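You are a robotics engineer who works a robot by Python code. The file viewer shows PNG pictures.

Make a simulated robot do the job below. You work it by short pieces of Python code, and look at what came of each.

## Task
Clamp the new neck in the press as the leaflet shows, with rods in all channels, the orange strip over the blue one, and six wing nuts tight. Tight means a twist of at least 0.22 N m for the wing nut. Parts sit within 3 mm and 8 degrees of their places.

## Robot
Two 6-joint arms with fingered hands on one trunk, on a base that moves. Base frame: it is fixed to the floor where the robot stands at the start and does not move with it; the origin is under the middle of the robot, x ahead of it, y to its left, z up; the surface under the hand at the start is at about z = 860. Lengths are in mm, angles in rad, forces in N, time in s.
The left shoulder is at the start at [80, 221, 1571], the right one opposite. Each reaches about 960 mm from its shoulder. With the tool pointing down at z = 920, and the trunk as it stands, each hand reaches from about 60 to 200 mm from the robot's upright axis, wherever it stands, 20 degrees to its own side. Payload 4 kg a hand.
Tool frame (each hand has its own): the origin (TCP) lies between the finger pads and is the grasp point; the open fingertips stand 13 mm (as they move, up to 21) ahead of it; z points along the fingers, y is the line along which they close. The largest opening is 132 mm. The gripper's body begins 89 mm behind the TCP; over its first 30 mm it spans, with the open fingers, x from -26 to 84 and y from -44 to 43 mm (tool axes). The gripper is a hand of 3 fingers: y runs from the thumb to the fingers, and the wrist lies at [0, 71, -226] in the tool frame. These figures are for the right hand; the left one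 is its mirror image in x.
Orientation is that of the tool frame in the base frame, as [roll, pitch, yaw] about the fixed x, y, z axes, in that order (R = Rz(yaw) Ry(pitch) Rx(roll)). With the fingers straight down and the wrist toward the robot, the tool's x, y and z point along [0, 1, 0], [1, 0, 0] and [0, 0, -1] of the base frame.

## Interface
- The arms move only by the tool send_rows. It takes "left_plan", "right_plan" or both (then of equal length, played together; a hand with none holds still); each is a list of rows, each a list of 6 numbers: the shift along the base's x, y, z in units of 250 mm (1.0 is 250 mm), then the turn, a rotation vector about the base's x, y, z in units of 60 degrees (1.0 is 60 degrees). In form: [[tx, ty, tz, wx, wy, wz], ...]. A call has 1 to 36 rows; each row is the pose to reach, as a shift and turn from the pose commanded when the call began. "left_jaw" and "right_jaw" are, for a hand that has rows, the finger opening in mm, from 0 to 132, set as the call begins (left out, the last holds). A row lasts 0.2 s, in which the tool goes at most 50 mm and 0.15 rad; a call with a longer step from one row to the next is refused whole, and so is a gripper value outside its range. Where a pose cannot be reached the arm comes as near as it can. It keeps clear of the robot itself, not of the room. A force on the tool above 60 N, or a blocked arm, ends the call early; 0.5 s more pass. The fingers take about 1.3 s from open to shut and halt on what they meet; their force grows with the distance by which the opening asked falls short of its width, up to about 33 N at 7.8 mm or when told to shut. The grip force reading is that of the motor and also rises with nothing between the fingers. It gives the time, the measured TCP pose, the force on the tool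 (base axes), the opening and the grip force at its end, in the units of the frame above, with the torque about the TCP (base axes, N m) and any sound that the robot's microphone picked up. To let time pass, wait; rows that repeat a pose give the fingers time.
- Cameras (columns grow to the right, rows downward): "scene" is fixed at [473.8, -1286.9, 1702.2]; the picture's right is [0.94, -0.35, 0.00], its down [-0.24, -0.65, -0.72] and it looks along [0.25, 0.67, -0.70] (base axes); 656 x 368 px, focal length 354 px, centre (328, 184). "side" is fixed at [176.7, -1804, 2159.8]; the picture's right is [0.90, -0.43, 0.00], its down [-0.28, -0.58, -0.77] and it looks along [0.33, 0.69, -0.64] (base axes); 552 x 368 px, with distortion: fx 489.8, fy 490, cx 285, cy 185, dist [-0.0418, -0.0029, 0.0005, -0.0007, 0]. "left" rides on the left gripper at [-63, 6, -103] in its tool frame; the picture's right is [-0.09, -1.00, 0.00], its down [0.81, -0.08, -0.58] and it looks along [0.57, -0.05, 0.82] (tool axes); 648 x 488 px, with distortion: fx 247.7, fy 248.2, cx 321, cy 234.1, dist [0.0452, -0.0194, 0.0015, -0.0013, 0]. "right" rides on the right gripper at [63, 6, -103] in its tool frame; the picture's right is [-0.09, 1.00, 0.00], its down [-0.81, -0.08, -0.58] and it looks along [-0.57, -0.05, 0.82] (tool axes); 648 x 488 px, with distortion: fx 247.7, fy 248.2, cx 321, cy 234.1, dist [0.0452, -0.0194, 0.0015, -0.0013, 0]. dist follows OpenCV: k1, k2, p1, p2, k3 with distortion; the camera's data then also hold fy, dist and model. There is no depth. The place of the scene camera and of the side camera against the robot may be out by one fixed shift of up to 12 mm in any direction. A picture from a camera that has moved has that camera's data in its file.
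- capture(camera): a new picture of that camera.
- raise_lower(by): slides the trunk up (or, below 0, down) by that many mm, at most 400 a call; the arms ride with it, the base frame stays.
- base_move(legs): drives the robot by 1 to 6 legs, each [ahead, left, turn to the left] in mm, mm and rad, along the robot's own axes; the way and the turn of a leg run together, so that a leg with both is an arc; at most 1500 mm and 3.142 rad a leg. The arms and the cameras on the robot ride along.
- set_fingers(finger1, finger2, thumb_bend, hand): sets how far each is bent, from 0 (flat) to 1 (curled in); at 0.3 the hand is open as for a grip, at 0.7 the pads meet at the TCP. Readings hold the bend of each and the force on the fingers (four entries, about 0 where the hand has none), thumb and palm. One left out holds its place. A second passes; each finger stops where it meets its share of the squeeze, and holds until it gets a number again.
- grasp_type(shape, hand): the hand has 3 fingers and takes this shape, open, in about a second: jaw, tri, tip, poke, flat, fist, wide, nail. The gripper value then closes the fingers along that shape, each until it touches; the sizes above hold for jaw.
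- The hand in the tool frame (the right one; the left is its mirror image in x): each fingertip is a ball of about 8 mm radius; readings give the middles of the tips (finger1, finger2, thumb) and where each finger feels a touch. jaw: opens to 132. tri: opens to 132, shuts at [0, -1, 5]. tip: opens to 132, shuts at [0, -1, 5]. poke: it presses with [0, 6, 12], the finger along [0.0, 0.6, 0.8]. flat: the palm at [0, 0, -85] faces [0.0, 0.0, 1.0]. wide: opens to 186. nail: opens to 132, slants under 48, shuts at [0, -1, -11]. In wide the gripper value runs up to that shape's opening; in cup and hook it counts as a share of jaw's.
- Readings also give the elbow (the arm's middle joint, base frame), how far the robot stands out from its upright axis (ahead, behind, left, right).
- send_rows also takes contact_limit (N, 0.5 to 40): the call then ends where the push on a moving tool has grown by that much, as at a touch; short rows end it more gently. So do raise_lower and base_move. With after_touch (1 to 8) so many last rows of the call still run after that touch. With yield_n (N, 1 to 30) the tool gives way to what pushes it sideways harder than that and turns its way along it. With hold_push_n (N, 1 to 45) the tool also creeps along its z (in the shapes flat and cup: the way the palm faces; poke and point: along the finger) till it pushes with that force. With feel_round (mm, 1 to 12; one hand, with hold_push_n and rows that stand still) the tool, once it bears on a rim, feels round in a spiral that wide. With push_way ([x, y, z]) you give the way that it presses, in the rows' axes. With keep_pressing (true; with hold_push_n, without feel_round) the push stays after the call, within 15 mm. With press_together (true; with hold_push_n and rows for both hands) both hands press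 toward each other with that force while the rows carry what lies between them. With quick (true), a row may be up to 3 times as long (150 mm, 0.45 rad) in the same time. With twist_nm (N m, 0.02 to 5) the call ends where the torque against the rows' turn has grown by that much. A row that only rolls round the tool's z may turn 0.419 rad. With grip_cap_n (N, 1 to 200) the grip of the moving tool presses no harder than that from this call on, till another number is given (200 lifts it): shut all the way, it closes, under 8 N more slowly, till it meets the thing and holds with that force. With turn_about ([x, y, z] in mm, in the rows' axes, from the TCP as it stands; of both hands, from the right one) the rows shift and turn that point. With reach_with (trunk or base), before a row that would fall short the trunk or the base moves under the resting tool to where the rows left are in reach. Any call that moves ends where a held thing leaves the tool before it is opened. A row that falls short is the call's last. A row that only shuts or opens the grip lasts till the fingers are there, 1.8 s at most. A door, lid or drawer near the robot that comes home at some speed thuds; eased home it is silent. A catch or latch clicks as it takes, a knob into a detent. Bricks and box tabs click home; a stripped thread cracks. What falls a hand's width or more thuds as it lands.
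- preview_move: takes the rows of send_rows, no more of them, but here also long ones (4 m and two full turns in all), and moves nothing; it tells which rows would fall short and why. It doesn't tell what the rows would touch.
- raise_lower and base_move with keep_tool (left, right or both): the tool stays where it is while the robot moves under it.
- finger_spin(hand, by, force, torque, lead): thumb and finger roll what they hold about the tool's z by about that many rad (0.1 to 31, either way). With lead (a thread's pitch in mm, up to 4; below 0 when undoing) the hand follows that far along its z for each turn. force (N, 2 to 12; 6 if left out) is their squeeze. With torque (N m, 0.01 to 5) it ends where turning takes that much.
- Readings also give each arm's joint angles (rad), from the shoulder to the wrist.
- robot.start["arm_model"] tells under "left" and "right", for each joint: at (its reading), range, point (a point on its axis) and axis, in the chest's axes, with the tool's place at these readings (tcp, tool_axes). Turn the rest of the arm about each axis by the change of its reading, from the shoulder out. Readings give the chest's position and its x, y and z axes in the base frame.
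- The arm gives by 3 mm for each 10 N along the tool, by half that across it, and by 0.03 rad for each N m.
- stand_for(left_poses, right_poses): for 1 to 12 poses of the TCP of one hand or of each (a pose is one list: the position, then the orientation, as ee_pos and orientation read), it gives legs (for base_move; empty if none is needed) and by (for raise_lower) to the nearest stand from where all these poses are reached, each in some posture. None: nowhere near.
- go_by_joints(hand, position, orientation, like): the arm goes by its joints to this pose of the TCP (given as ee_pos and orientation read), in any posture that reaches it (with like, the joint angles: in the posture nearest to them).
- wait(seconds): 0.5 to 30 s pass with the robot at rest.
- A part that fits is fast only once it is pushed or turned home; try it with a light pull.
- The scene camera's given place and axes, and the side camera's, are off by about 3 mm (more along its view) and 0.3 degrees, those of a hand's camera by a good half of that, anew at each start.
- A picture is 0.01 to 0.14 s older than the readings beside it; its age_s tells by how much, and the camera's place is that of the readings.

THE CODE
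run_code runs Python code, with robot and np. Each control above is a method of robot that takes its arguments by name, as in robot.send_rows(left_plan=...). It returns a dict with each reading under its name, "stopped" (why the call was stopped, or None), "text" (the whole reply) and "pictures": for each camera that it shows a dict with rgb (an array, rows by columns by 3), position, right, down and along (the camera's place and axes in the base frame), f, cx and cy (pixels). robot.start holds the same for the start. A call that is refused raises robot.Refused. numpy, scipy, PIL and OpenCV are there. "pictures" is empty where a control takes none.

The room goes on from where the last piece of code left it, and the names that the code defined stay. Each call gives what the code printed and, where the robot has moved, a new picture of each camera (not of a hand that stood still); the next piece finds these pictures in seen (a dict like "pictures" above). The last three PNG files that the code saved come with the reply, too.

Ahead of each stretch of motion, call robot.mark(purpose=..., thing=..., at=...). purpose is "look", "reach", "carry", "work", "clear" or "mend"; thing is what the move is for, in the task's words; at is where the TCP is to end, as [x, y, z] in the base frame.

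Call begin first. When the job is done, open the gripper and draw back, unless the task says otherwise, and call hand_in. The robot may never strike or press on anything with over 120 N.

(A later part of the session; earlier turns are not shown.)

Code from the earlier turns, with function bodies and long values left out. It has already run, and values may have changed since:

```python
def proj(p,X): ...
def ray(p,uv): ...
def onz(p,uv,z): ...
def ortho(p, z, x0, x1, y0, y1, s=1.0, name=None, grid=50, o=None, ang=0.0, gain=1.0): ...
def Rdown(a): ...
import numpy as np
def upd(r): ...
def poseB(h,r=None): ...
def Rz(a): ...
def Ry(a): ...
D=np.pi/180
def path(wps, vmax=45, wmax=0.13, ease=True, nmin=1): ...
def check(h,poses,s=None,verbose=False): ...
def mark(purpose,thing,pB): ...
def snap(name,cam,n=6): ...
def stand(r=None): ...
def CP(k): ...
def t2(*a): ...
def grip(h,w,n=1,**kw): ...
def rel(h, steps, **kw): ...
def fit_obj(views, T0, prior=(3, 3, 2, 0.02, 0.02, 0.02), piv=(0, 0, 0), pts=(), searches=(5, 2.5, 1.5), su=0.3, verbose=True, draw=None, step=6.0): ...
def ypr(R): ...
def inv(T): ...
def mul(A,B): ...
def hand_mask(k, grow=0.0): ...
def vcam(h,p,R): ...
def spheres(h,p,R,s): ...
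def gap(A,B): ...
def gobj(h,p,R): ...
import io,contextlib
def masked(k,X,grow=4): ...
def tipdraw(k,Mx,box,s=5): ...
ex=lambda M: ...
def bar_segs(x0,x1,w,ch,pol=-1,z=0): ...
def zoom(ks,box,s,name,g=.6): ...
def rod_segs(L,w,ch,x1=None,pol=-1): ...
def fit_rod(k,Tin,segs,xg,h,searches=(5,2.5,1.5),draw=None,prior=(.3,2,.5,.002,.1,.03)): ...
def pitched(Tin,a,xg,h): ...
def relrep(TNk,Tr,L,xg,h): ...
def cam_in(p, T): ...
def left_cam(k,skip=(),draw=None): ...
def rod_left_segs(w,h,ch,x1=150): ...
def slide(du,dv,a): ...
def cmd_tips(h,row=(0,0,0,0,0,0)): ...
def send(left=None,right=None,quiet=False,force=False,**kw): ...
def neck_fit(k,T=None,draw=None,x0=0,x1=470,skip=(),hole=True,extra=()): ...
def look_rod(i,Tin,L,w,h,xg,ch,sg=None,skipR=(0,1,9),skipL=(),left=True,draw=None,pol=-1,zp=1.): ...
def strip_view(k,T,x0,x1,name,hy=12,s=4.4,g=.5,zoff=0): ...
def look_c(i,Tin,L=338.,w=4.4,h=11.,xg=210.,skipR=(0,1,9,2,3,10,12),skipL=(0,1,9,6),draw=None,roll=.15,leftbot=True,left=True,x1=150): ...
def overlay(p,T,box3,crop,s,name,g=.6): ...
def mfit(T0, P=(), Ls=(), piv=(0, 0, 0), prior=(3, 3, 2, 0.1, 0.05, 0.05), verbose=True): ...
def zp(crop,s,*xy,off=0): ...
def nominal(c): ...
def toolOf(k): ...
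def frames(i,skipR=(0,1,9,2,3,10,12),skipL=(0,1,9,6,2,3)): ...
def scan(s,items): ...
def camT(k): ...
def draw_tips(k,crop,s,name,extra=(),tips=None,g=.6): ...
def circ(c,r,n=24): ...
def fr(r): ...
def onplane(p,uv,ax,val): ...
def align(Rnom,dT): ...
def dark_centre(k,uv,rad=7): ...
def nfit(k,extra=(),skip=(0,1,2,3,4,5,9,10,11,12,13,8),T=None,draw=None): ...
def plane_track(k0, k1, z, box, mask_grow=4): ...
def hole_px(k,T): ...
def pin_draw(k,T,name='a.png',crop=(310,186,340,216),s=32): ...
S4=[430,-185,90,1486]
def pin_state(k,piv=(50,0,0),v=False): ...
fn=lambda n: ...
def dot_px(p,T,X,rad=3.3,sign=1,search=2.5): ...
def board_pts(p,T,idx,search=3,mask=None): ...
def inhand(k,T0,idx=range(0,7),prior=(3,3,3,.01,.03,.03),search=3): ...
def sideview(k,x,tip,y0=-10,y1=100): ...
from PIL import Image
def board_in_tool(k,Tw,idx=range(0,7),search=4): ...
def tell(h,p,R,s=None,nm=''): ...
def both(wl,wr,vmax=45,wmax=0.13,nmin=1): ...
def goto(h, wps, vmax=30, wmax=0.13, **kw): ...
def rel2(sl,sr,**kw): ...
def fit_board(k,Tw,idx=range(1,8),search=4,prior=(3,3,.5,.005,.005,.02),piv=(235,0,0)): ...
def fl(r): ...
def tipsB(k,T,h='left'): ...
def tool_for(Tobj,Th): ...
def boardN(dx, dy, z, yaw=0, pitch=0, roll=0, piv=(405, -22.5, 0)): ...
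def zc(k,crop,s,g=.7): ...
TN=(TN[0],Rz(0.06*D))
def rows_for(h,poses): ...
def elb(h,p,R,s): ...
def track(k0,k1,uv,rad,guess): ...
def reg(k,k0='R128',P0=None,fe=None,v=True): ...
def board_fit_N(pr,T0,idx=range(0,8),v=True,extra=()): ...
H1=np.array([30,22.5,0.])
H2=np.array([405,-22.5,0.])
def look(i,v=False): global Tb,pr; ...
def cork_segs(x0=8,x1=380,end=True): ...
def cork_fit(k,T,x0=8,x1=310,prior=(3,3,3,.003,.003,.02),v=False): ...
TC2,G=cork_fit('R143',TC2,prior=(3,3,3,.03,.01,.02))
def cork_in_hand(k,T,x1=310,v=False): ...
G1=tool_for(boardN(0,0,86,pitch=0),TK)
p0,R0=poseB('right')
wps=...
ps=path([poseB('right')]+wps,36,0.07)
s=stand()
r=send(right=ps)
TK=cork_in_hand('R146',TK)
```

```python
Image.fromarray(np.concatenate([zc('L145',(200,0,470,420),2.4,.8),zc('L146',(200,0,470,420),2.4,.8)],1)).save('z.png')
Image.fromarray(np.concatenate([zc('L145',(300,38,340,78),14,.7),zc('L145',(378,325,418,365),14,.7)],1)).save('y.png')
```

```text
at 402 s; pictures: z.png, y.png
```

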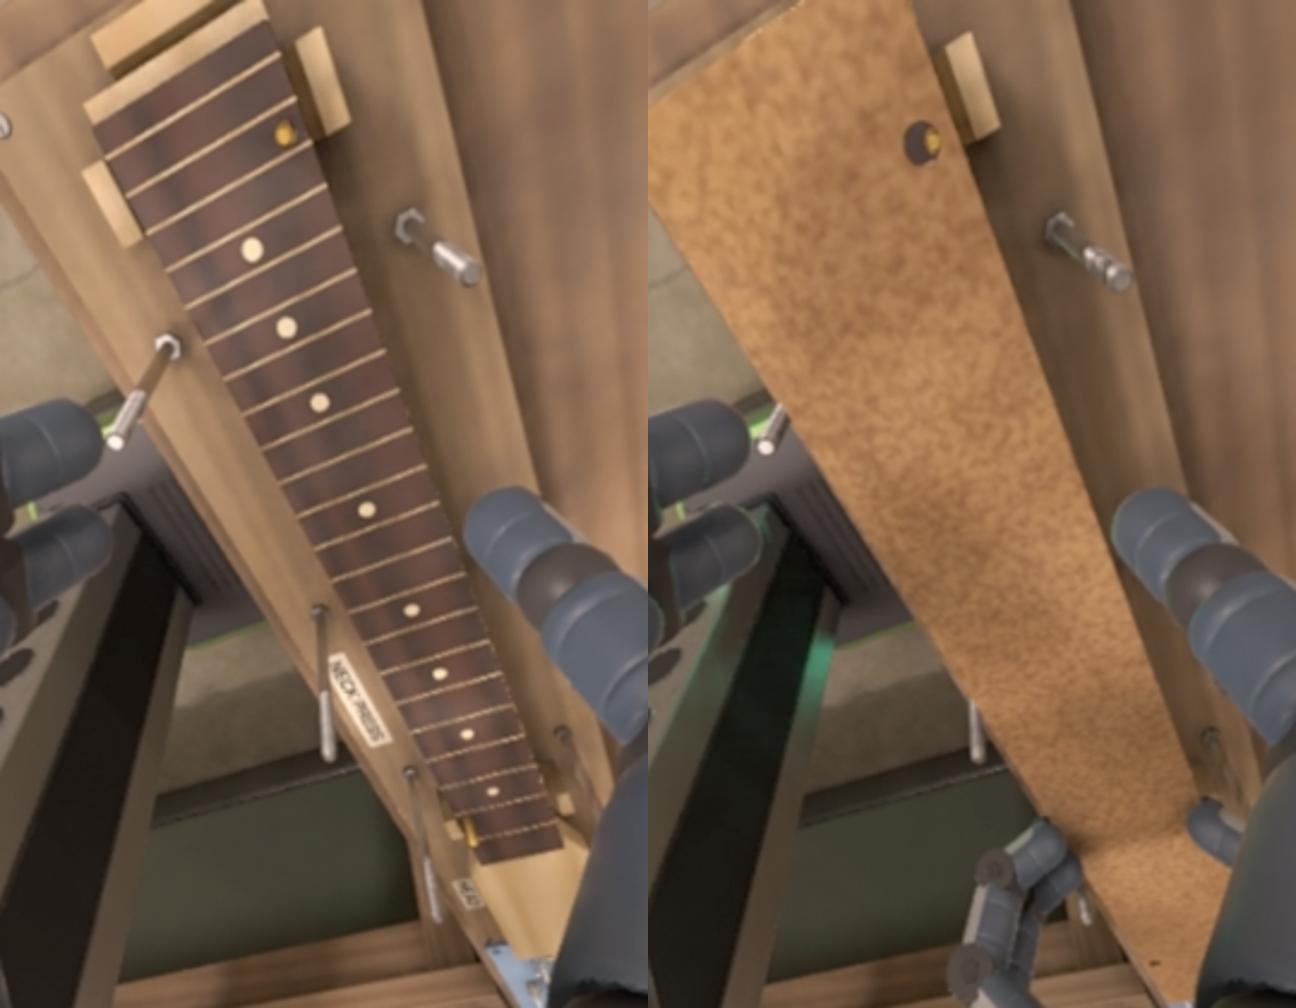

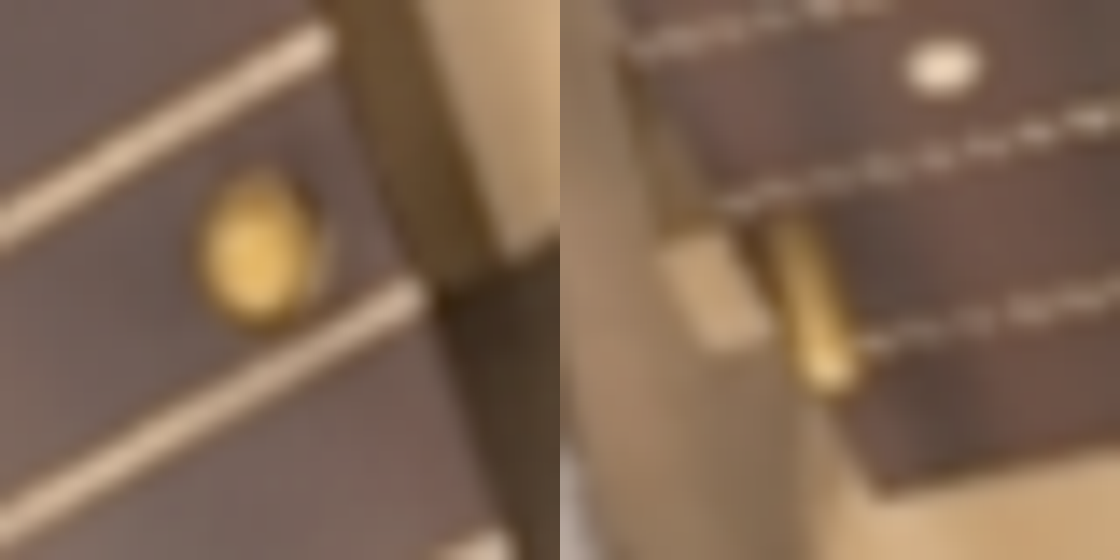

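```python
FB0=mul(TN,(np.array([0.55,-0.1,6.]),Rz(-0.05*D)))
p=CP('L145'); P=board_pts(p,FB0,range(0,8),4)
with contextlib.redirect_stdout(io.StringIO()): T=mfit(FB0,P,piv=(100,0,0),prior=(3,3,3,.006,.006,.01))
FBk=fit_obj([(p,[([8,29,0],[300,29,0],[0,1,0],0),([8,-29,0],[380,-29,0],[0,-1,0],1),([5,-27,0],[5,27,0],[-1,0,0],1)][1:],hand_mask('L145',3))],T,piv=(100,0,0),prior=(.2,.2,.5,.006,.002,.001),searches=(2,1.5))
print(T[0],ypr(T[1]),FBk[0],ypr(FBk[1])); FBk=T
PL=cam_in(p,FBk); print(PL['position'])
Q1=onz(PL,np.array([317.9,55.5]),15.5); Q2=onz(PL,np.array([396.6,351.1]),15.5); print(Q1,Q2,onz(PL,np.array([396.6,351.1]),14.5))
FL=[((370,95),-35,6),((395,112),56,6),((334,33),-6,10),((200,52),-40,7),((249,183),56,4),((337,314),56,4),((545,244),-41,8),((560,8),-41,7),((120,130),-917,20),((593,315),-55,7),((625,260),-18,6),((505,120),-57,25)]
def regL(k,v=False,fe=None):
    p=CP(k); P=[]; cs=[]
    for uv,z,rad in (fe or FL):
        X=onz(PL,np.array(uv,float),z); g=proj(p,FBk[0]+FBk[1]@X); w,cc=track('L145',k,uv,rad,g); cs.append(round(cc,2))
        if cc>0.93: P.append((p,X,w,.12 if z>-100 else .2))
    if v: print('cc',cs)
    T=mfit(FBk,P,piv=(30,0,0),prior=(3,3,1.5,.006,.006,.006),verbose=v); return cam_in(p,T),T
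pl,Tn=regL('L146',True)
T0=mul(inv(Tn),mul(toolOf('R146'),TK)); print('pred',T0[0]+T0[1]@H1,T0[0]+T0[1]@H2,ypr(T0[1]),proj(pl,T0[0]+T0[1]@H1),proj(pl,T0[0]+T0[1]@H2))
Image.fromarray(np.concatenate([zc('L146',(295,40,335,80),14,.7),zc('L146',(391,381,431,421),14,.7)],1)).save('y.png')
```

```text
seg res px 0:0.08(44) 1:0.12(13) | mad 0.12
  dx [ 0.14  0.09 -0.23] drot deg [0.03 0.02 0.03]
[ 47.17  88.47 915.69] [ 0.  0. -0.] [ 47.31  88.51 915.49] [0.03 0.02 0.03]
[ 29.61  24.08 218.34]
[29.95 22.34 15.5 ] [404.34 -22.77  15.5 ] [406.18 -23.    14.5 ]
cc [0, 0.88, 0.99, 0, 0.99, 0.99, 1.0, 1.0, 0.99, 0.95, 1.0, 0.96]
  res/sig [ 3.2  4.5 -2.8 -2.6 -0.3  2.4  1.2 -0.5 -2.1 -1.4 -0.6 -2.  -0.4  0.1 -1.   0.5  2.6 -3.1] 
  dx [1.38 1.14 1.18] drot [0.06 0.03 0.05]  sd [0.05 0.05 0.1  0.02 0.02 0.01]
pred [28.46 21.21 82.63] [403.83 -20.65  82.9 ] [ 0.48 -0.03 -0.12] [314.15  56.89] [411.93 403.42]
at 402 s; pictures: y.png
```

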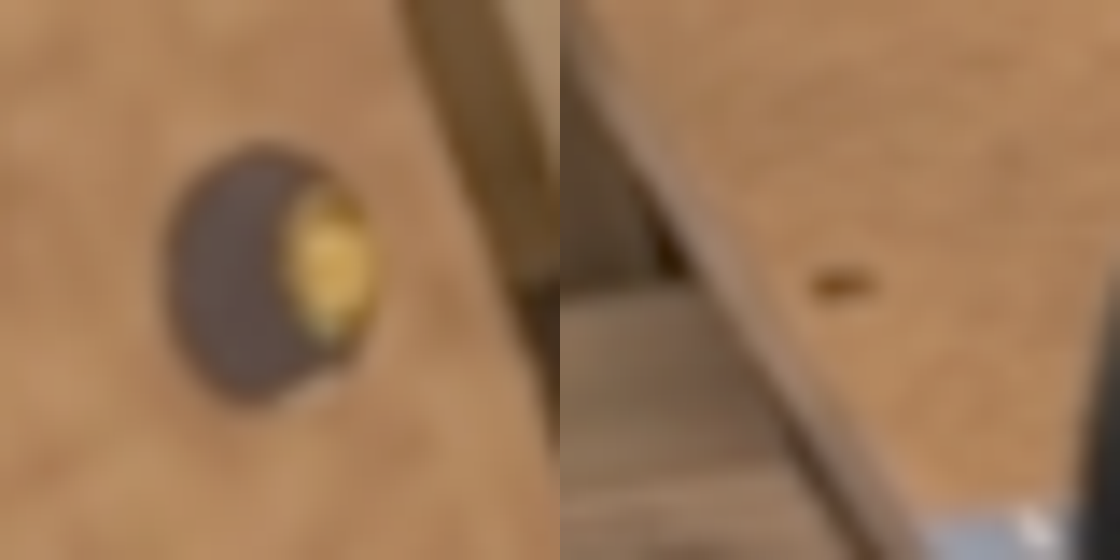

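```python
def cork_N(pl,T0,h1,h2,k,v=True,edges=True):
    T=mfit(T0,[(pl,H1,np.array(h1),.15),(pl,H2,np.array(h2),.25)],piv=(30,0,0),prior=(3,3,3,.02,.02,.02),verbose=False)
    if edges:
        with contextlib.redirect_stdout(io.StringIO()) as f:
            T=fit_obj([(pl,[([8,29,0],[170,29,0],[0,1,0],-1),([8,-29,0],[200,-29,0],[0,-1,0],0)],hand_mask(k,3))],T,piv=(30,0,0),prior=(3,3,3,.02,.02,.02),searches=(2,1.5),pts=[(pl,H1,np.array(h1),.15),(pl,H2,np.array(h2),.25)])
        if v: print(f.getvalue())
    print('holes',T[0]+T[1]@H1,T[0]+T[1]@H2,ypr(T[1])); return T
try: Tc=cork_N(pl,T0,(313.8,59.3),(410.6,400.9),'L146')
except Exception as e:
    print('ERR',e); Tc=cork_N(pl,T0,(313.8,59.3),(410.6,400.9),'L146',edges=False)
Tc_=cork_N(pl,T0,(313.8,59.3),(410.6,400.9),'L146',edges=False)
```

```text
ERR too many values to unpack (expected 3)
holes [29.17 20.69 82.23] [404.48 -21.54  79.77] [ 0.42  0.39 -0.09]
holes [29.17 20.69 82.23] [404.48 -21.54  79.77] [ 0.42  0.39 -0.09]
at 402 s; pictures: none, as the robot has not moved
```

```python
e=(1-np.cos(np.linspace(0,np.pi,8)[1:]))/2
r=rel('right',[(0.7*k,-0.2*k,-52*k,0,-1.3*D*k,-0.44*D*k) for k in e]); fr(r)
def cork_look(i,Tprev=None):
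    global Tc,pl
    snap('R%d'%i,'right',4); snap('L%d'%i,'left',6)
    pl,Tn=regL('L%d'%i); T0=Tprev if Tprev is not None else mul(inv(Tn),mul(toolOf('R%d'%i),TK))
    a=proj(pl,T0[0]+T0[1]@H1); b=proj(pl,T0[0]+T0[1]@H2); print('pred',T0[0]+T0[1]@H1,T0[0]+T0[1]@H2,a,b,'pins',proj(pl,Q1),proj(pl,Q2))
    ca=np.round(a).astype(int)-16; cb=np.round(b).astype(int)-16; print(ca,cb)
    Image.fromarray(np.concatenate([zc('L%d'%i,(ca[0],ca[1],ca[0]+32,ca[1]+32),20,.7),zc('L%d'%i,(cb[0],cb[1],cb[0]+32,cb[1]+32),20,.7)],1)).save('y.png')
    return T0,ca,cb
T0,ca,cb=cork_look(147)
```

```text
right p [314.6   88.56 942.4 ] yaw -90.08 z [   15.     4. -1000.] F [-0.56 -0.84 -0.6 ] T [ 0.   -0.01  0.  ] w 45.9 gf 12.3
stand [ 533.37 -287.93   90.01 1486.2 ] t 403.3
403.3 [[11.8, 31.2, -9.7], [-12.7, 31.2, -9.9], [0.6, -31.3, -12.8]] [0.6, 0.6, 0.48] [5.6, 4.9, 0.0, 0.0, 10.0, 0.0] [[11.1, 27.3, -1.3], [-12.3, 27.3, -1.4], [0.3, -30.7, -1.4]] [-0.56 -0.84 -0.6 ]
pred [28.86 22.82 26.64] [403.8  -21.51  36.93] [318.64  55.93] [401.36 365.42] pins [318.78  57.98] [396.75 351.01]
[303  40] [385 349]
at 403 s; pictures: scene, right, side, y.png
```

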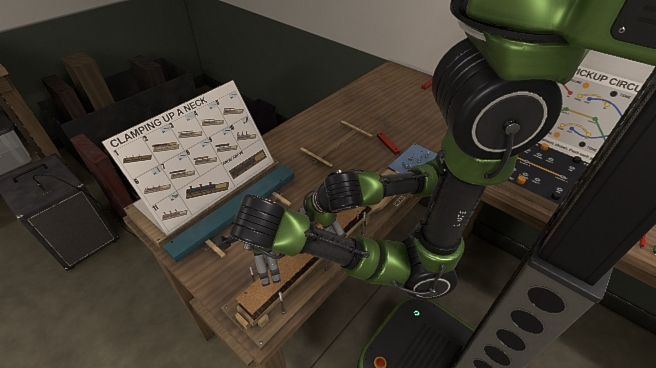

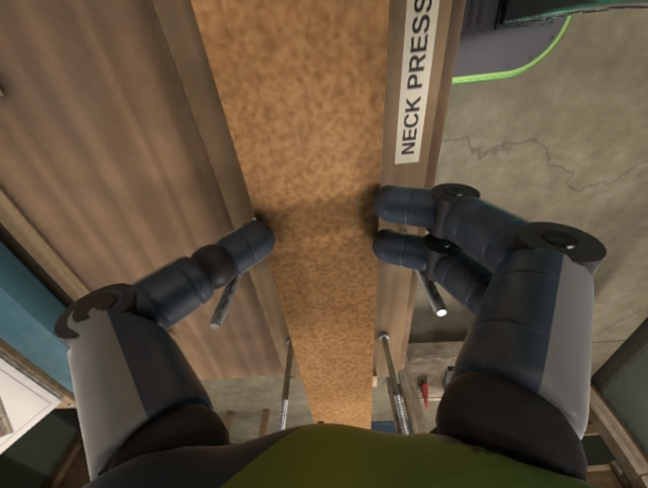

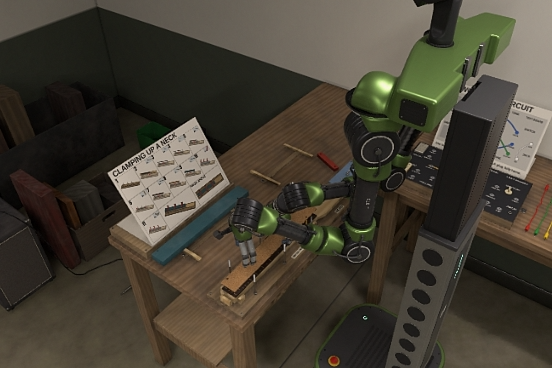

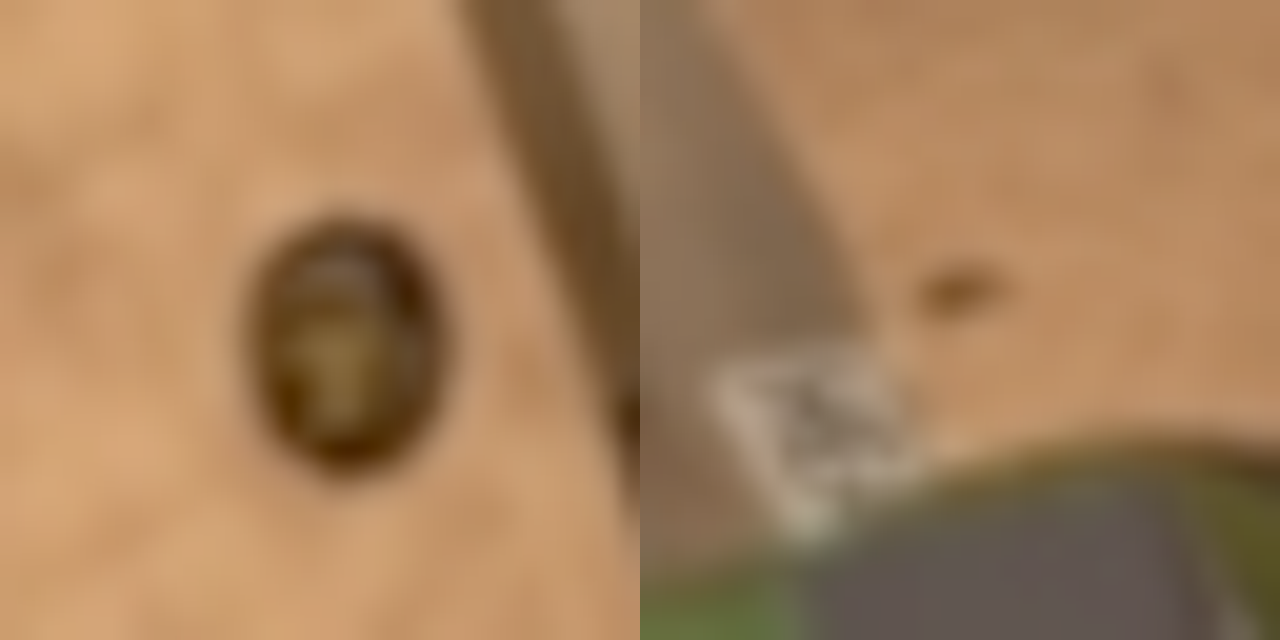

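```python
Tc=cork_N(pl,T0,(319.9,56.6),(400.5,363.0),'L147',edges=False)
print(onz(pl,np.array([319.25,58.1]),15.5))
for x in (404,405,406):
    v=ray(pl,np.array([400.5,363.0]))[0]; t=(x-pl['position'][0])/v[0]; print(pl['position']+t*v)
```

```text
holes [29.49 23.38 26.14] [404.39 -21.89  33.22] [-0.04 -1.08 -0.04]
[30.14 22.59 15.5 ]
[404.   -21.84  33.41]
[405.   -21.97  32.92]
[406.   -22.09  32.43]
at 403 s; pictures: none, as the robot has not moved
```

```python
r=rel('right',[(0.55,-0.9,-1.5),(0.55,-0.9,-4.5),(0.55,-0.9,-8),(0.55,-0.9,-10.5)]); fr(r)
T0,ca,cb=cork_look(148,(Tc[0]+[.55,-.9,-10.5],Tc[1]))
```

```text
right p [317.37  86.97 932.4 ] yaw -90.08 z [   15.     4. -1000.] F [-0.37 -0.48 -0.8 ] T [-0.03  0.01  0.03] w 45.9 gf 12.4
stand [ 533.42 -287.84   90.01 1486.2 ] t 404.7
404.7 [[11.8, 31.2, -9.7], [-12.7, 31.2, -9.9], [0.6, -31.3, -12.8]] [0.6, 0.6, 0.48] [5.6, 5.0, 0.0, 0.0, 10.1, 0.0] [[10.8, 27.0, -2.1], [-11.6, 26.5, -2.4], [-0.3, -30.9, -2.3]] [-0.37 -0.48 -0.8 ]
pred [30.04 22.48 15.64] [404.94 -22.79  22.72] [318.93  57.91] [398.2  356.44] pins [318.67  57.88] [396.84 351.42]
[303  42] [382 340]
at 405 s; pictures: scene, right, side, y.png
```

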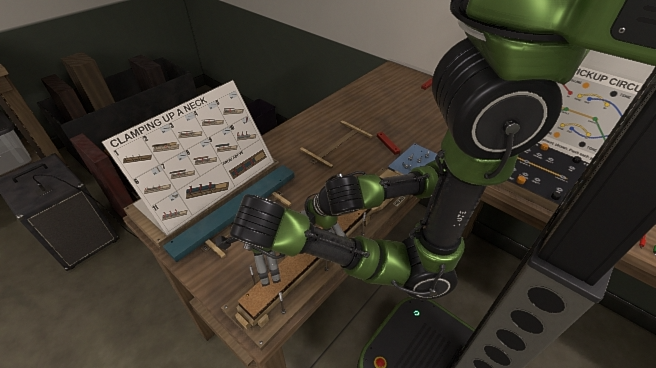

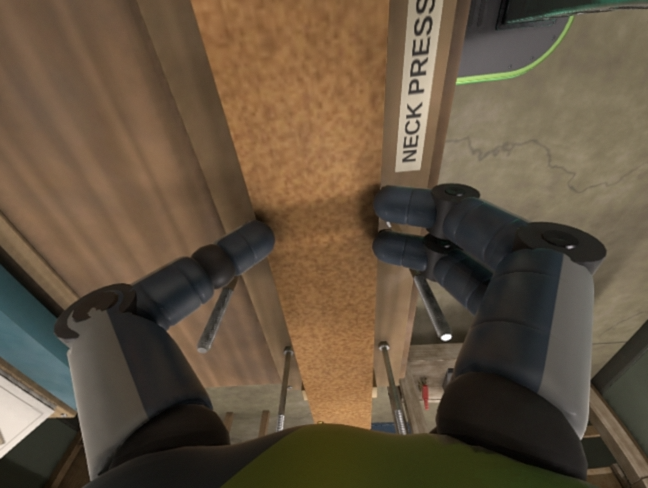

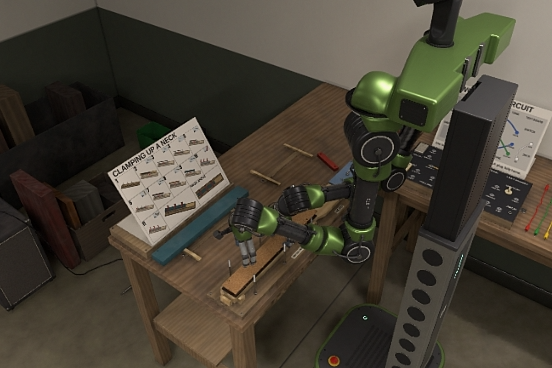

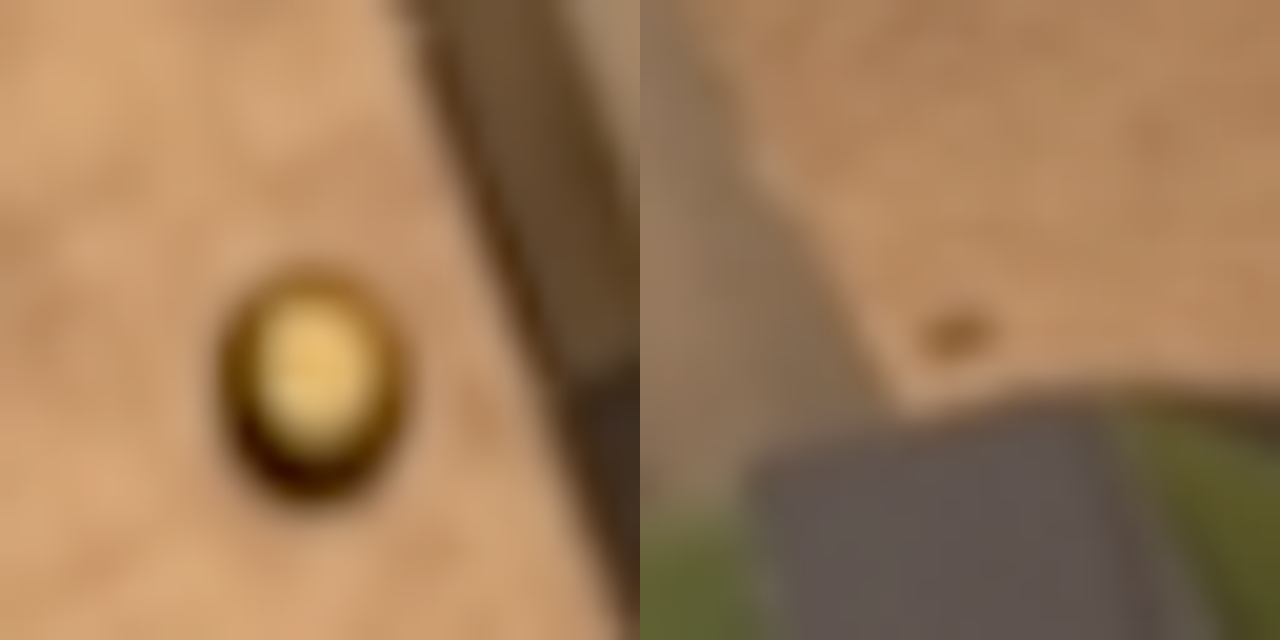

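```python
Tc=cork_N(pl,T0,(318.25,60.75),(397.35,356.15),'L148',edges=False)
h1=Tc[0]+Tc[1]@H1; h2=Tc[0]+Tc[1]@H2
dx=np.mean([30.05-h1[0],405-h2[0]]); d1=22.5-h1[1]; d2=-22.8-h2[1]; yaw=(d2-d1)/375; dy=d1+yaw*237; print(dx,dy,yaw/D)
r=rel('right',[(dx*.9,dy*.9,-1,0,0.1*D,yaw),(dx*.9,dy*.9,-3.5,0,.4*D,yaw),(dx*.9,dy*.9,-6.5,0,.75*D,yaw),(dx*.9,dy*.9,-9,0,1.0*D,yaw)]); fr(r)
Rn=Rz(yaw)@Tc[1]@Ry(1*D); pv_=np.array([267,0,0.])
T0,ca,cb=cork_look(149,(Tc[0]+Tc[1]@pv_-Rn@pv_+[dx,dy,-9],Rn))
```

```text
holes [31.22 21.44 15.5 ] [406.11 -24.03  21.45] [-0.07 -0.9  -0.03]
-1.1401420295383726 1.16684426164289 0.0260293774985228
right p [315.38  87.69 923.4 ] yaw -89.97 z [   -6.    -1. -1000.] F [ 0.08  1.21 -0.2 ] T [-0.   -0.01  0.02] w 45.9 gf 11.9
stand [ 533.46 -287.98   90.01 1486.2 ] t 405.8
405.8 [[11.8, 31.2, -9.7], [-12.7, 31.2, -9.9], [0.6, -31.3, -12.8]] [0.6, 0.6, 0.48] [5.6, 4.9, 0.0, 0.0, 10.2, 0.0] [[10.2, 26.8, -1.4], [-11.8, 28.0, -2.3], [0.0, -30.4, -1.9]] [ 0.08  1.21 -0.2 ]
pred [30.04 22.5  10.64] [405.   -22.8   10.04] [319.18  57.98] [396.06 347.99] pins [318.87  58.1 ] [396.89 351.3 ]
[303  42] [380 332]
at 406 s; pictures: scene, right, side, y.png
```

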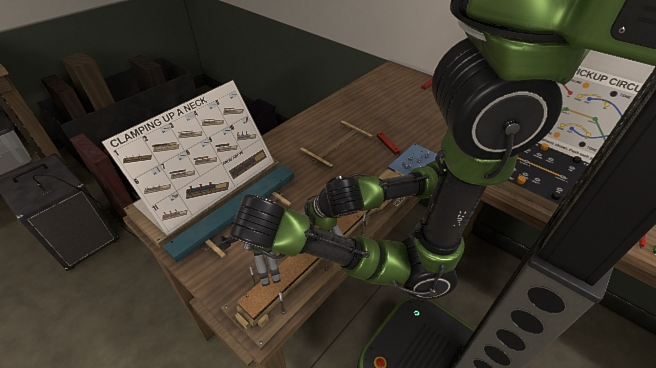

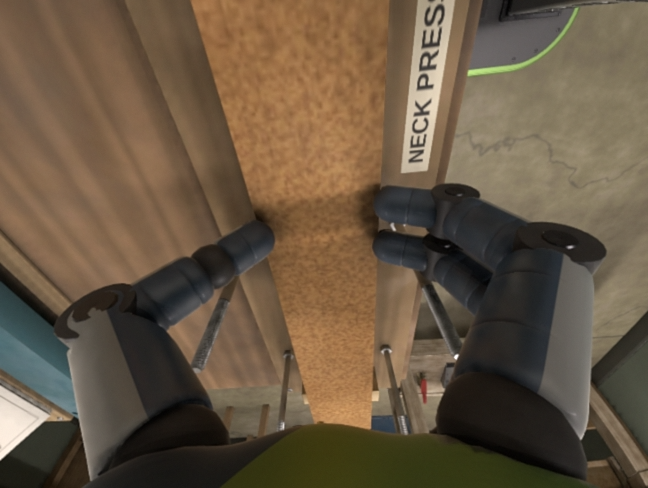

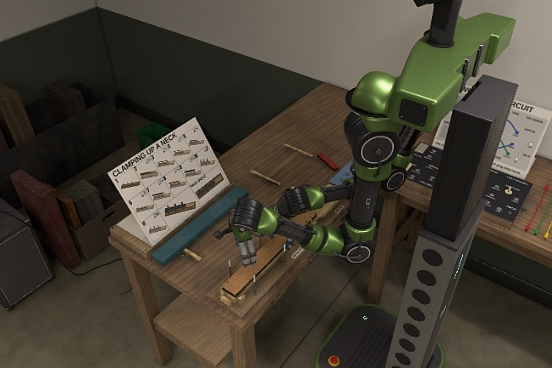

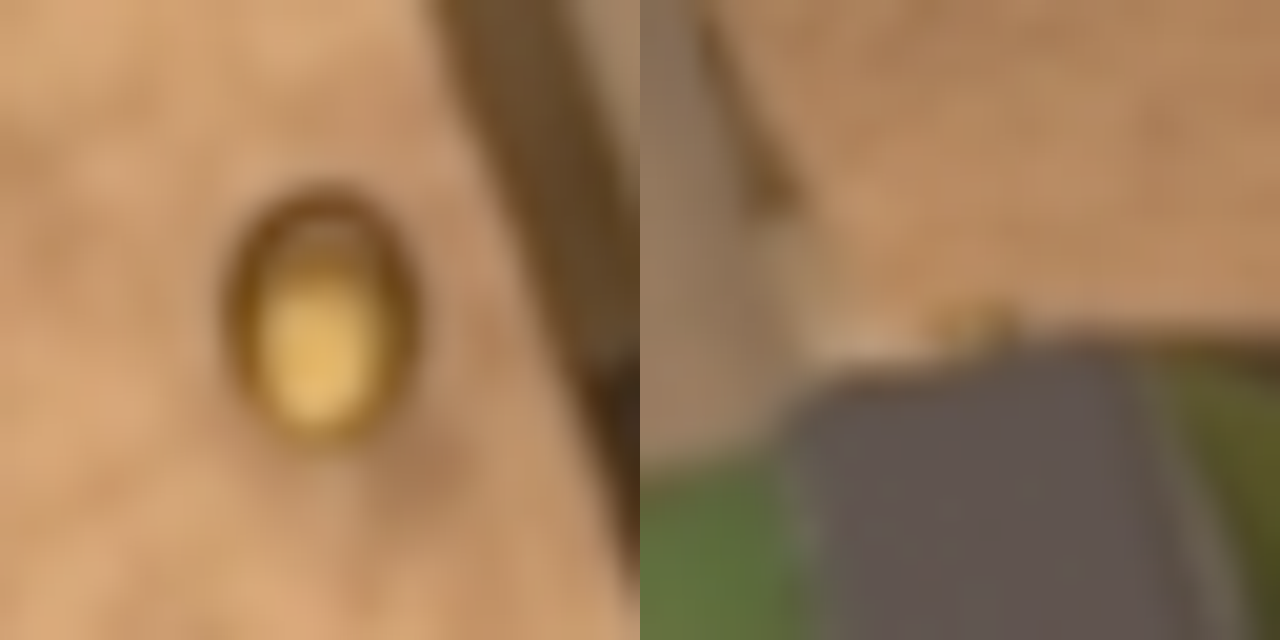

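```python
r=rel('right',[(0.3,0,-2.5),(0.3,0,-5)]); fr(r)
mark('clear','cork strip',[389,51,1032])
r=grip('right',66,n=1)
snap('L150','left',6); snap('R150','right',3)
s=stand()
for h,p in (('right',(289,394,893)),('left',(222,394,893))):
    for sb in (s,[535,-260,90,1486],[500,-230,90,1486],S4): tell(h,p,Rdown(270*D),sb)
Image.fromarray(zc('L150',(200,0,470,420),2.4,.8)).save('z.png')
```

```text
right p [314.82  87.08 918.9 ] yaw -89.97 z [   -8.    -1. -1000.] F [-0.07 -0.98 -1.1 ] T [-0.02 -0.06 -0.03] w 45.9 gf 12.1
stand [ 533.51 -287.89   90.01 1486.2 ] t 406.6
406.6 [[11.8, 31.2, -9.7], [-12.7, 31.2, -9.9], [0.6, -31.3, -12.8]] [0.6, 0.6, 0.48] [5.6, 5.0, 0.1, 0.0, 10.2, 0.0] [[11.2, 26.7, -2.3], [-11.8, 26.2, -1.2], [0.3, -30.3, -2.1]] [-0.07 -0.98 -1.1 ]
right p [314.95  86.9  918.8 ] yaw -89.97 z [   -8.    -1. -1000.] F [-0.49  0.15 -0.4 ] T [0.03 0.03 0.01] w 66.6 gf 0.0
stand [ 533.46 -287.98   90.01 1486.2 ] t 407.9
  tips [[11.4, 40.9, 1.5], [-12.1, 41.5, 1.4], [-0.1, -42.0, 1.0]] ff [0.1, 0.0, 0.1, 0.1, 0.1, 0.1] touch None
 right [289 394 893] m0.19 s-76 q [-0.72  0.98  0.    0.22 -0.66 -0.76 -2.04] elbow [ 534.   42. 1311.]
 right [289 394 893] m0.19 s-59 q [-0.75  0.97  0.    0.22 -0.67 -0.76 -2.  ] elbow [ 530.   62. 1307.]
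 right [289 394 893] m0.19 s-19 q [-0.74  0.94  0.    0.22 -0.69 -0.74 -1.98] elbow [ 501.   90. 1297.]
 right [289 394 893] m0.74 s50 q [-0.7   0.53  0.    0.96 -0.51 -0.99 -2.27] elbow [ 507.   65. 1183.]
 left [222 394 893] m0.08 s66 q [ 0.16  0.45  0.    1.08  0.14 -0.85  2.92] elbow [ 279.  -13. 1168.]
 left [222 394 893] m0.09 s89 q [ 0.18  0.36  0.    1.22  0.14 -0.9   2.92] elbow [ 283.  -14. 1151.]
 left [222 394 893] m0.00 s117 q [ 0.12  0.26  0.    1.37  0.09 -0.94  3.  ] elbow [ 262.  -18. 1135.]
 left [222 394 893] m-0.10 s154 q [-0.03  0.12  0.    1.55 -0.03 -0.98 -3.1 ] elbow [ 211.  -21. 1120.]
at 408 s; pictures: scene, right, side, z.png
```

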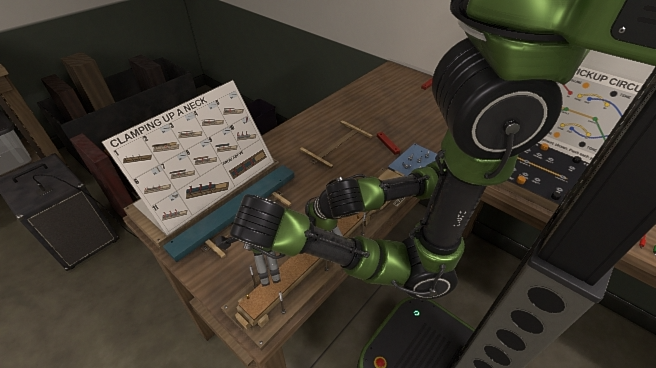

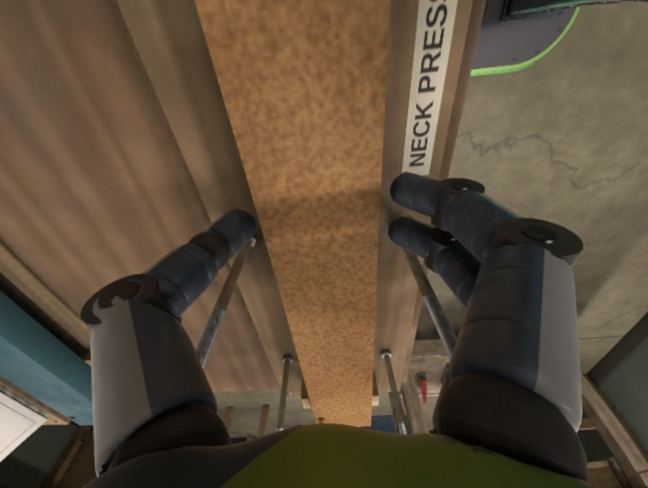

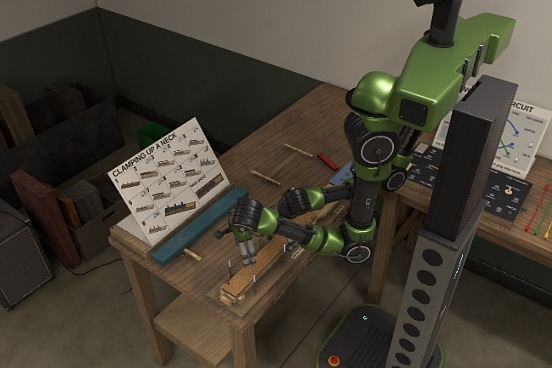

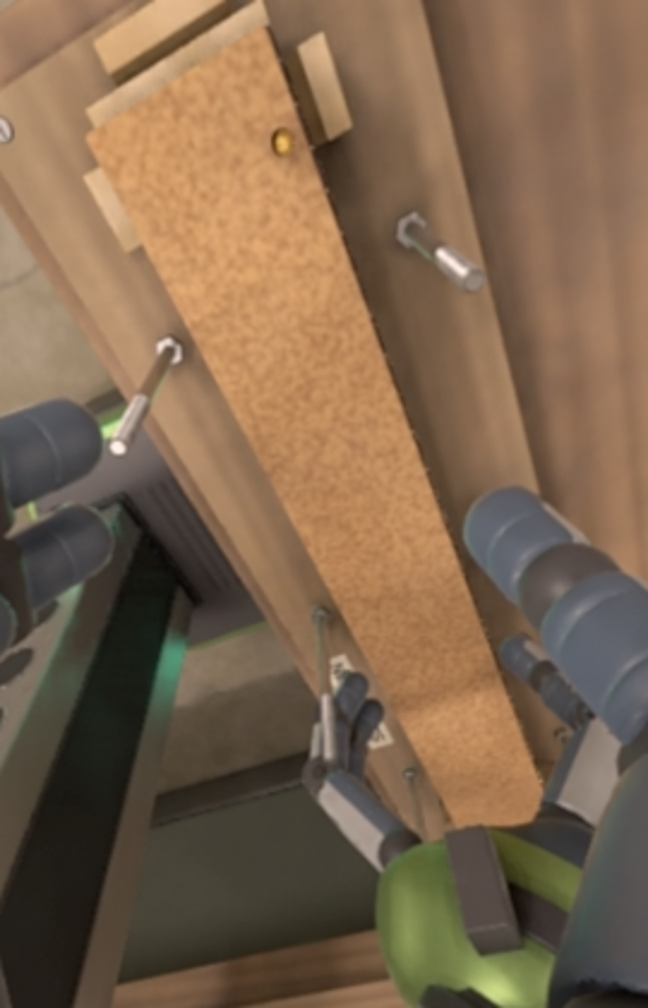

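```python
pl,_=regL('L150'); Image.fromarray(zc('L150',(300,42,332,74),20,.7)).save('y.png')
pl0,Rl0=poseB('left'); pr0,Rr0=poseB('right')
pV=np.array([391,51,1040.]); RV=Rdown(292*D)
wr=[(pr0,Rr0),(pr0+[4,0,45],Rr0),(pr0+[12,0,90],Rr0),(pV,RV)]
wl=[(pl0,Rl0),(np.array([170,250,1025.]),Rdown(258*D)),(np.array([222,380,975.]),Rdown(270*D))]
a,b=both(wl,wr,vmax=42,wmax=0.12); print(len(a))
s=stand(); print(min(gap(spheres('left',x[0],x[1],s),spheres('right',y[0],y[1],s)) for x,y in zip(a,b)))
print(check('left',a)); print(robot.preview_move(left_plan=rows_for('left',a),right_plan=rows_for('right',b))['text'])
mark('reach','teal caul',[222,394,895])
r=send(left=a,right=b)
snap('L151','left',6); snap('R151','right',6)
ortho(CP('L151'),899.5,100,500,330,500,3,'o.png',20,gain=1.2)
```

```text
9
13.257588491028486
left 9 rows: joint margin 0.04, stretch left 121, leaflet gap 19, arm lowest z 1040, max dq 0.14
[np.float64(0.044259437343177055), np.float64(121.02319437164203), np.float64(18.682996610366036), np.float64(1040.4302835589372), np.float64(0.13869999980084158)]
every row is in reach
left fingertips at the last pose, as now bent (base frame): [[457.0, -565.0, 972.0], [478.0, -554.0, 972.0], [425.0, -480.0, 972.0]]
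right fingertips at the last pose, as now bent (base frame): [[788.0, -749.0, 1037.0], [772.0, -767.0, 1038.0], [717.0, -705.0, 1038.0]]
left p [224.92 378.36 977.4 ] yaw -90.37 z [   -3.    -8. -1000.] F [ 0.49  0.08 -0.6 ] T [0.03 0.02 0.01] w 73.9 gf 0.1
right p [ 389.85   52.01 1038.1 ] yaw -68.25 z [   -4.    -0. -1000.] F [0.32 0.39 0.  ] T [0. 0. 0.] w 66.0 gf 0.2
stand [ 534.79 -286.54   90.01 1485.9 ] t 411.0
at 411 s; pictures: scene, right, left, side, y.png, o.png
```

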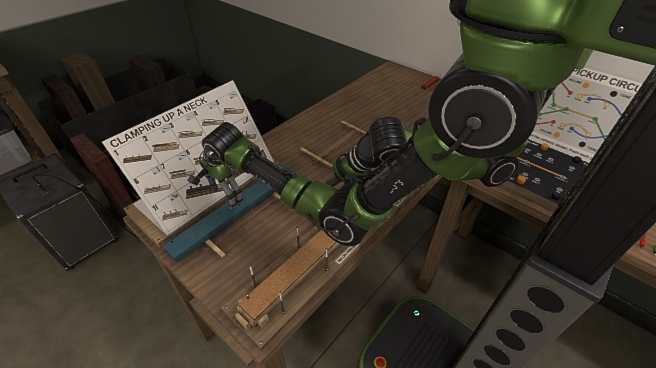

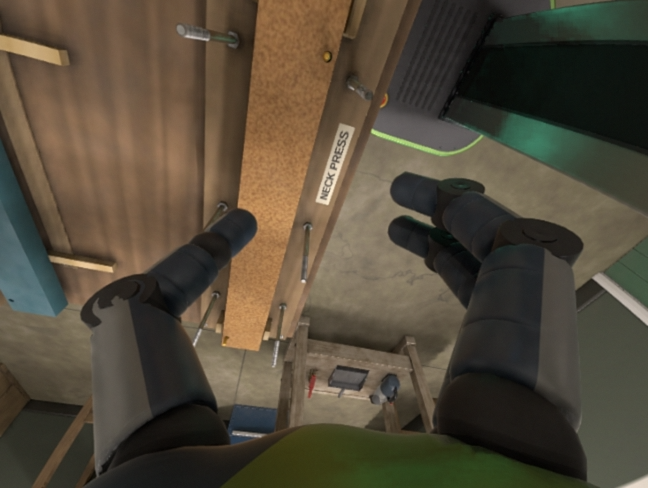

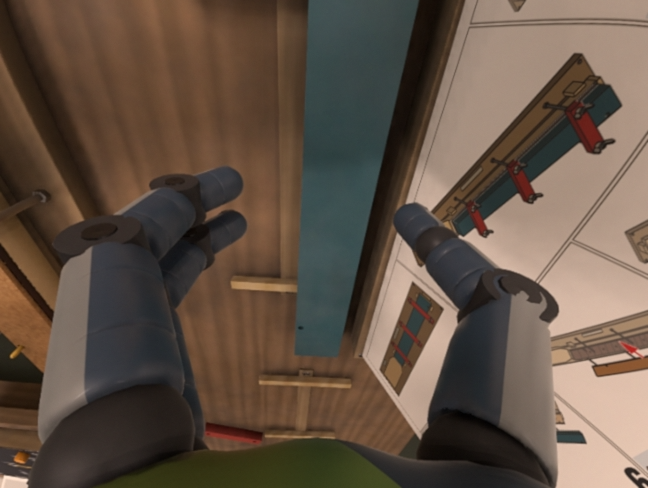

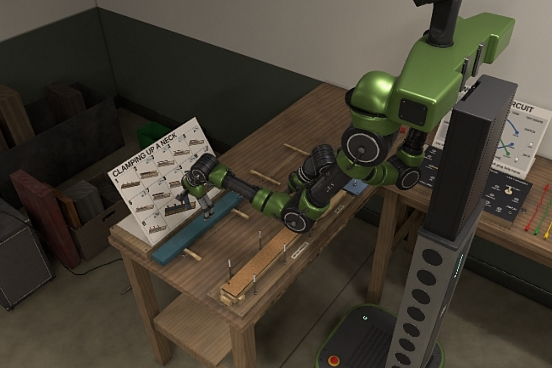

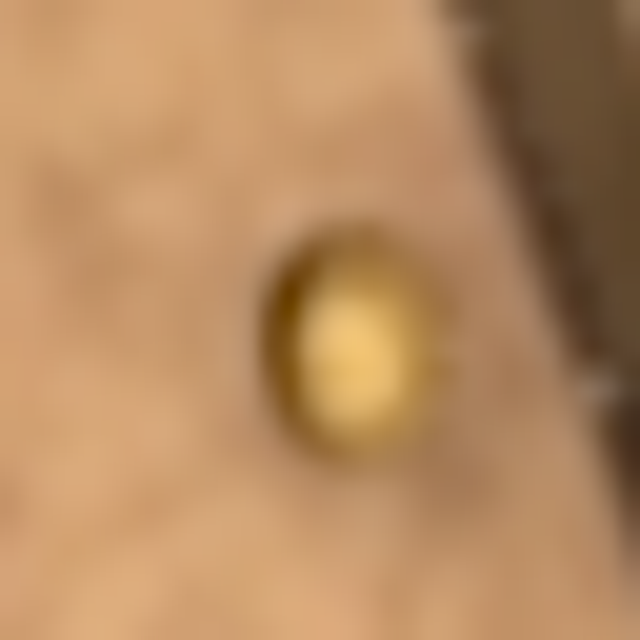

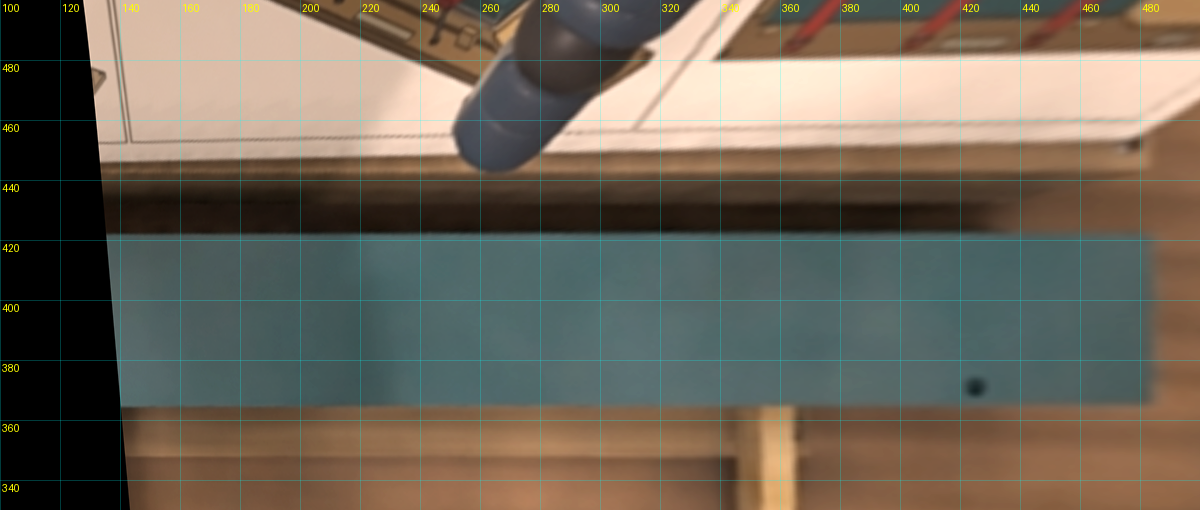

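```python
Q1=onz(pl,np.array([317.25,59.5]),15.5); print('pin1 on board',Q1)
def caul_segs(x0,x1,end=True):
    return [([x0,29,0],[x1,29,0],[0,1,0],0),([x0,-29,0],[x1,-29,0],[0,-1,0],0)]+([([465,-27,0],[465,27,0],[1,0,0],0)] if end else [])
TQ=(np.array([20,393.3,899.5]),Rz(0.05*D))
TQ=fit_obj([(CP('L151'),caul_segs(130,460),hand_mask('L151',3))],TQ,piv=(204,0,0),prior=(3,3,3,.003,.003,.02),searches=(3,2,1.5),draw='d.png'); print(TQ[0],ypr(TQ[1]))
r=upd(robot.grasp_type(shape='jaw',hand='right'))
c=TQ[0]+TQ[1]@[204,0,0]; RQ=Rdown((270+ypr(TQ[1])[0])*D)
mark('reach','teal caul',c-[0,0,5])
r=goto('left',[(c+[0,0,40],RQ),(c+[0,0,-5],RQ)],vmax=20); fl(r)
snap('L152','left',4); snap('R152','right',8)
TQ=fit_obj([(CP('L152'),caul_segs(150,460),hand_mask('L152',3))],TQ,piv=(204,0,0),prior=(3,3,3,.003,.003,.02),searches=(5,2,1.5)); tipsB('L152',TQ)
```

```text
pin1 on board [30.39 21.1  15.5 ]
  seg res px 0:0.01(52) 1:-0.02(42) 2:-0.08(5) | mad 0.07
  dx [ 0.99  0.13 -1.33] drot deg [-0.   -0.04  0.02]
[ 20.99 393.37 898.02] [ 0.07 -0.04 -0.  ]
Traceback (most recent call last):
  File "code239", line 9, in <module>
    r=goto('left',[(c+[0,0,40],RQ),(c+[0,0,-5],RQ)],vmax=20); fl(r)
  File "code195", line 4, in goto
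    r=send(**{h:path([poseB(h)]+list(wps),vmax,wmax)},**kw)
  File "code69", line 7, in send
    if not force and (w[0]<0.01 or w[1]<8 or w[2]<15 or w[3]<985): raise RuntimeError('not sent: '+f.getvalue())
                                                                   ^^^^^^^^^^^^^^^^^^^^^^^^^^^^^^^^^^^^^^^^^^^^^
RuntimeError: not sent: left 6 rows: joint margin 0.05, stretch left 68, leaflet gap -11, arm lowest z 1067, max dq 0.07
at 412 s; pictures: scene, right, side, d.png
```

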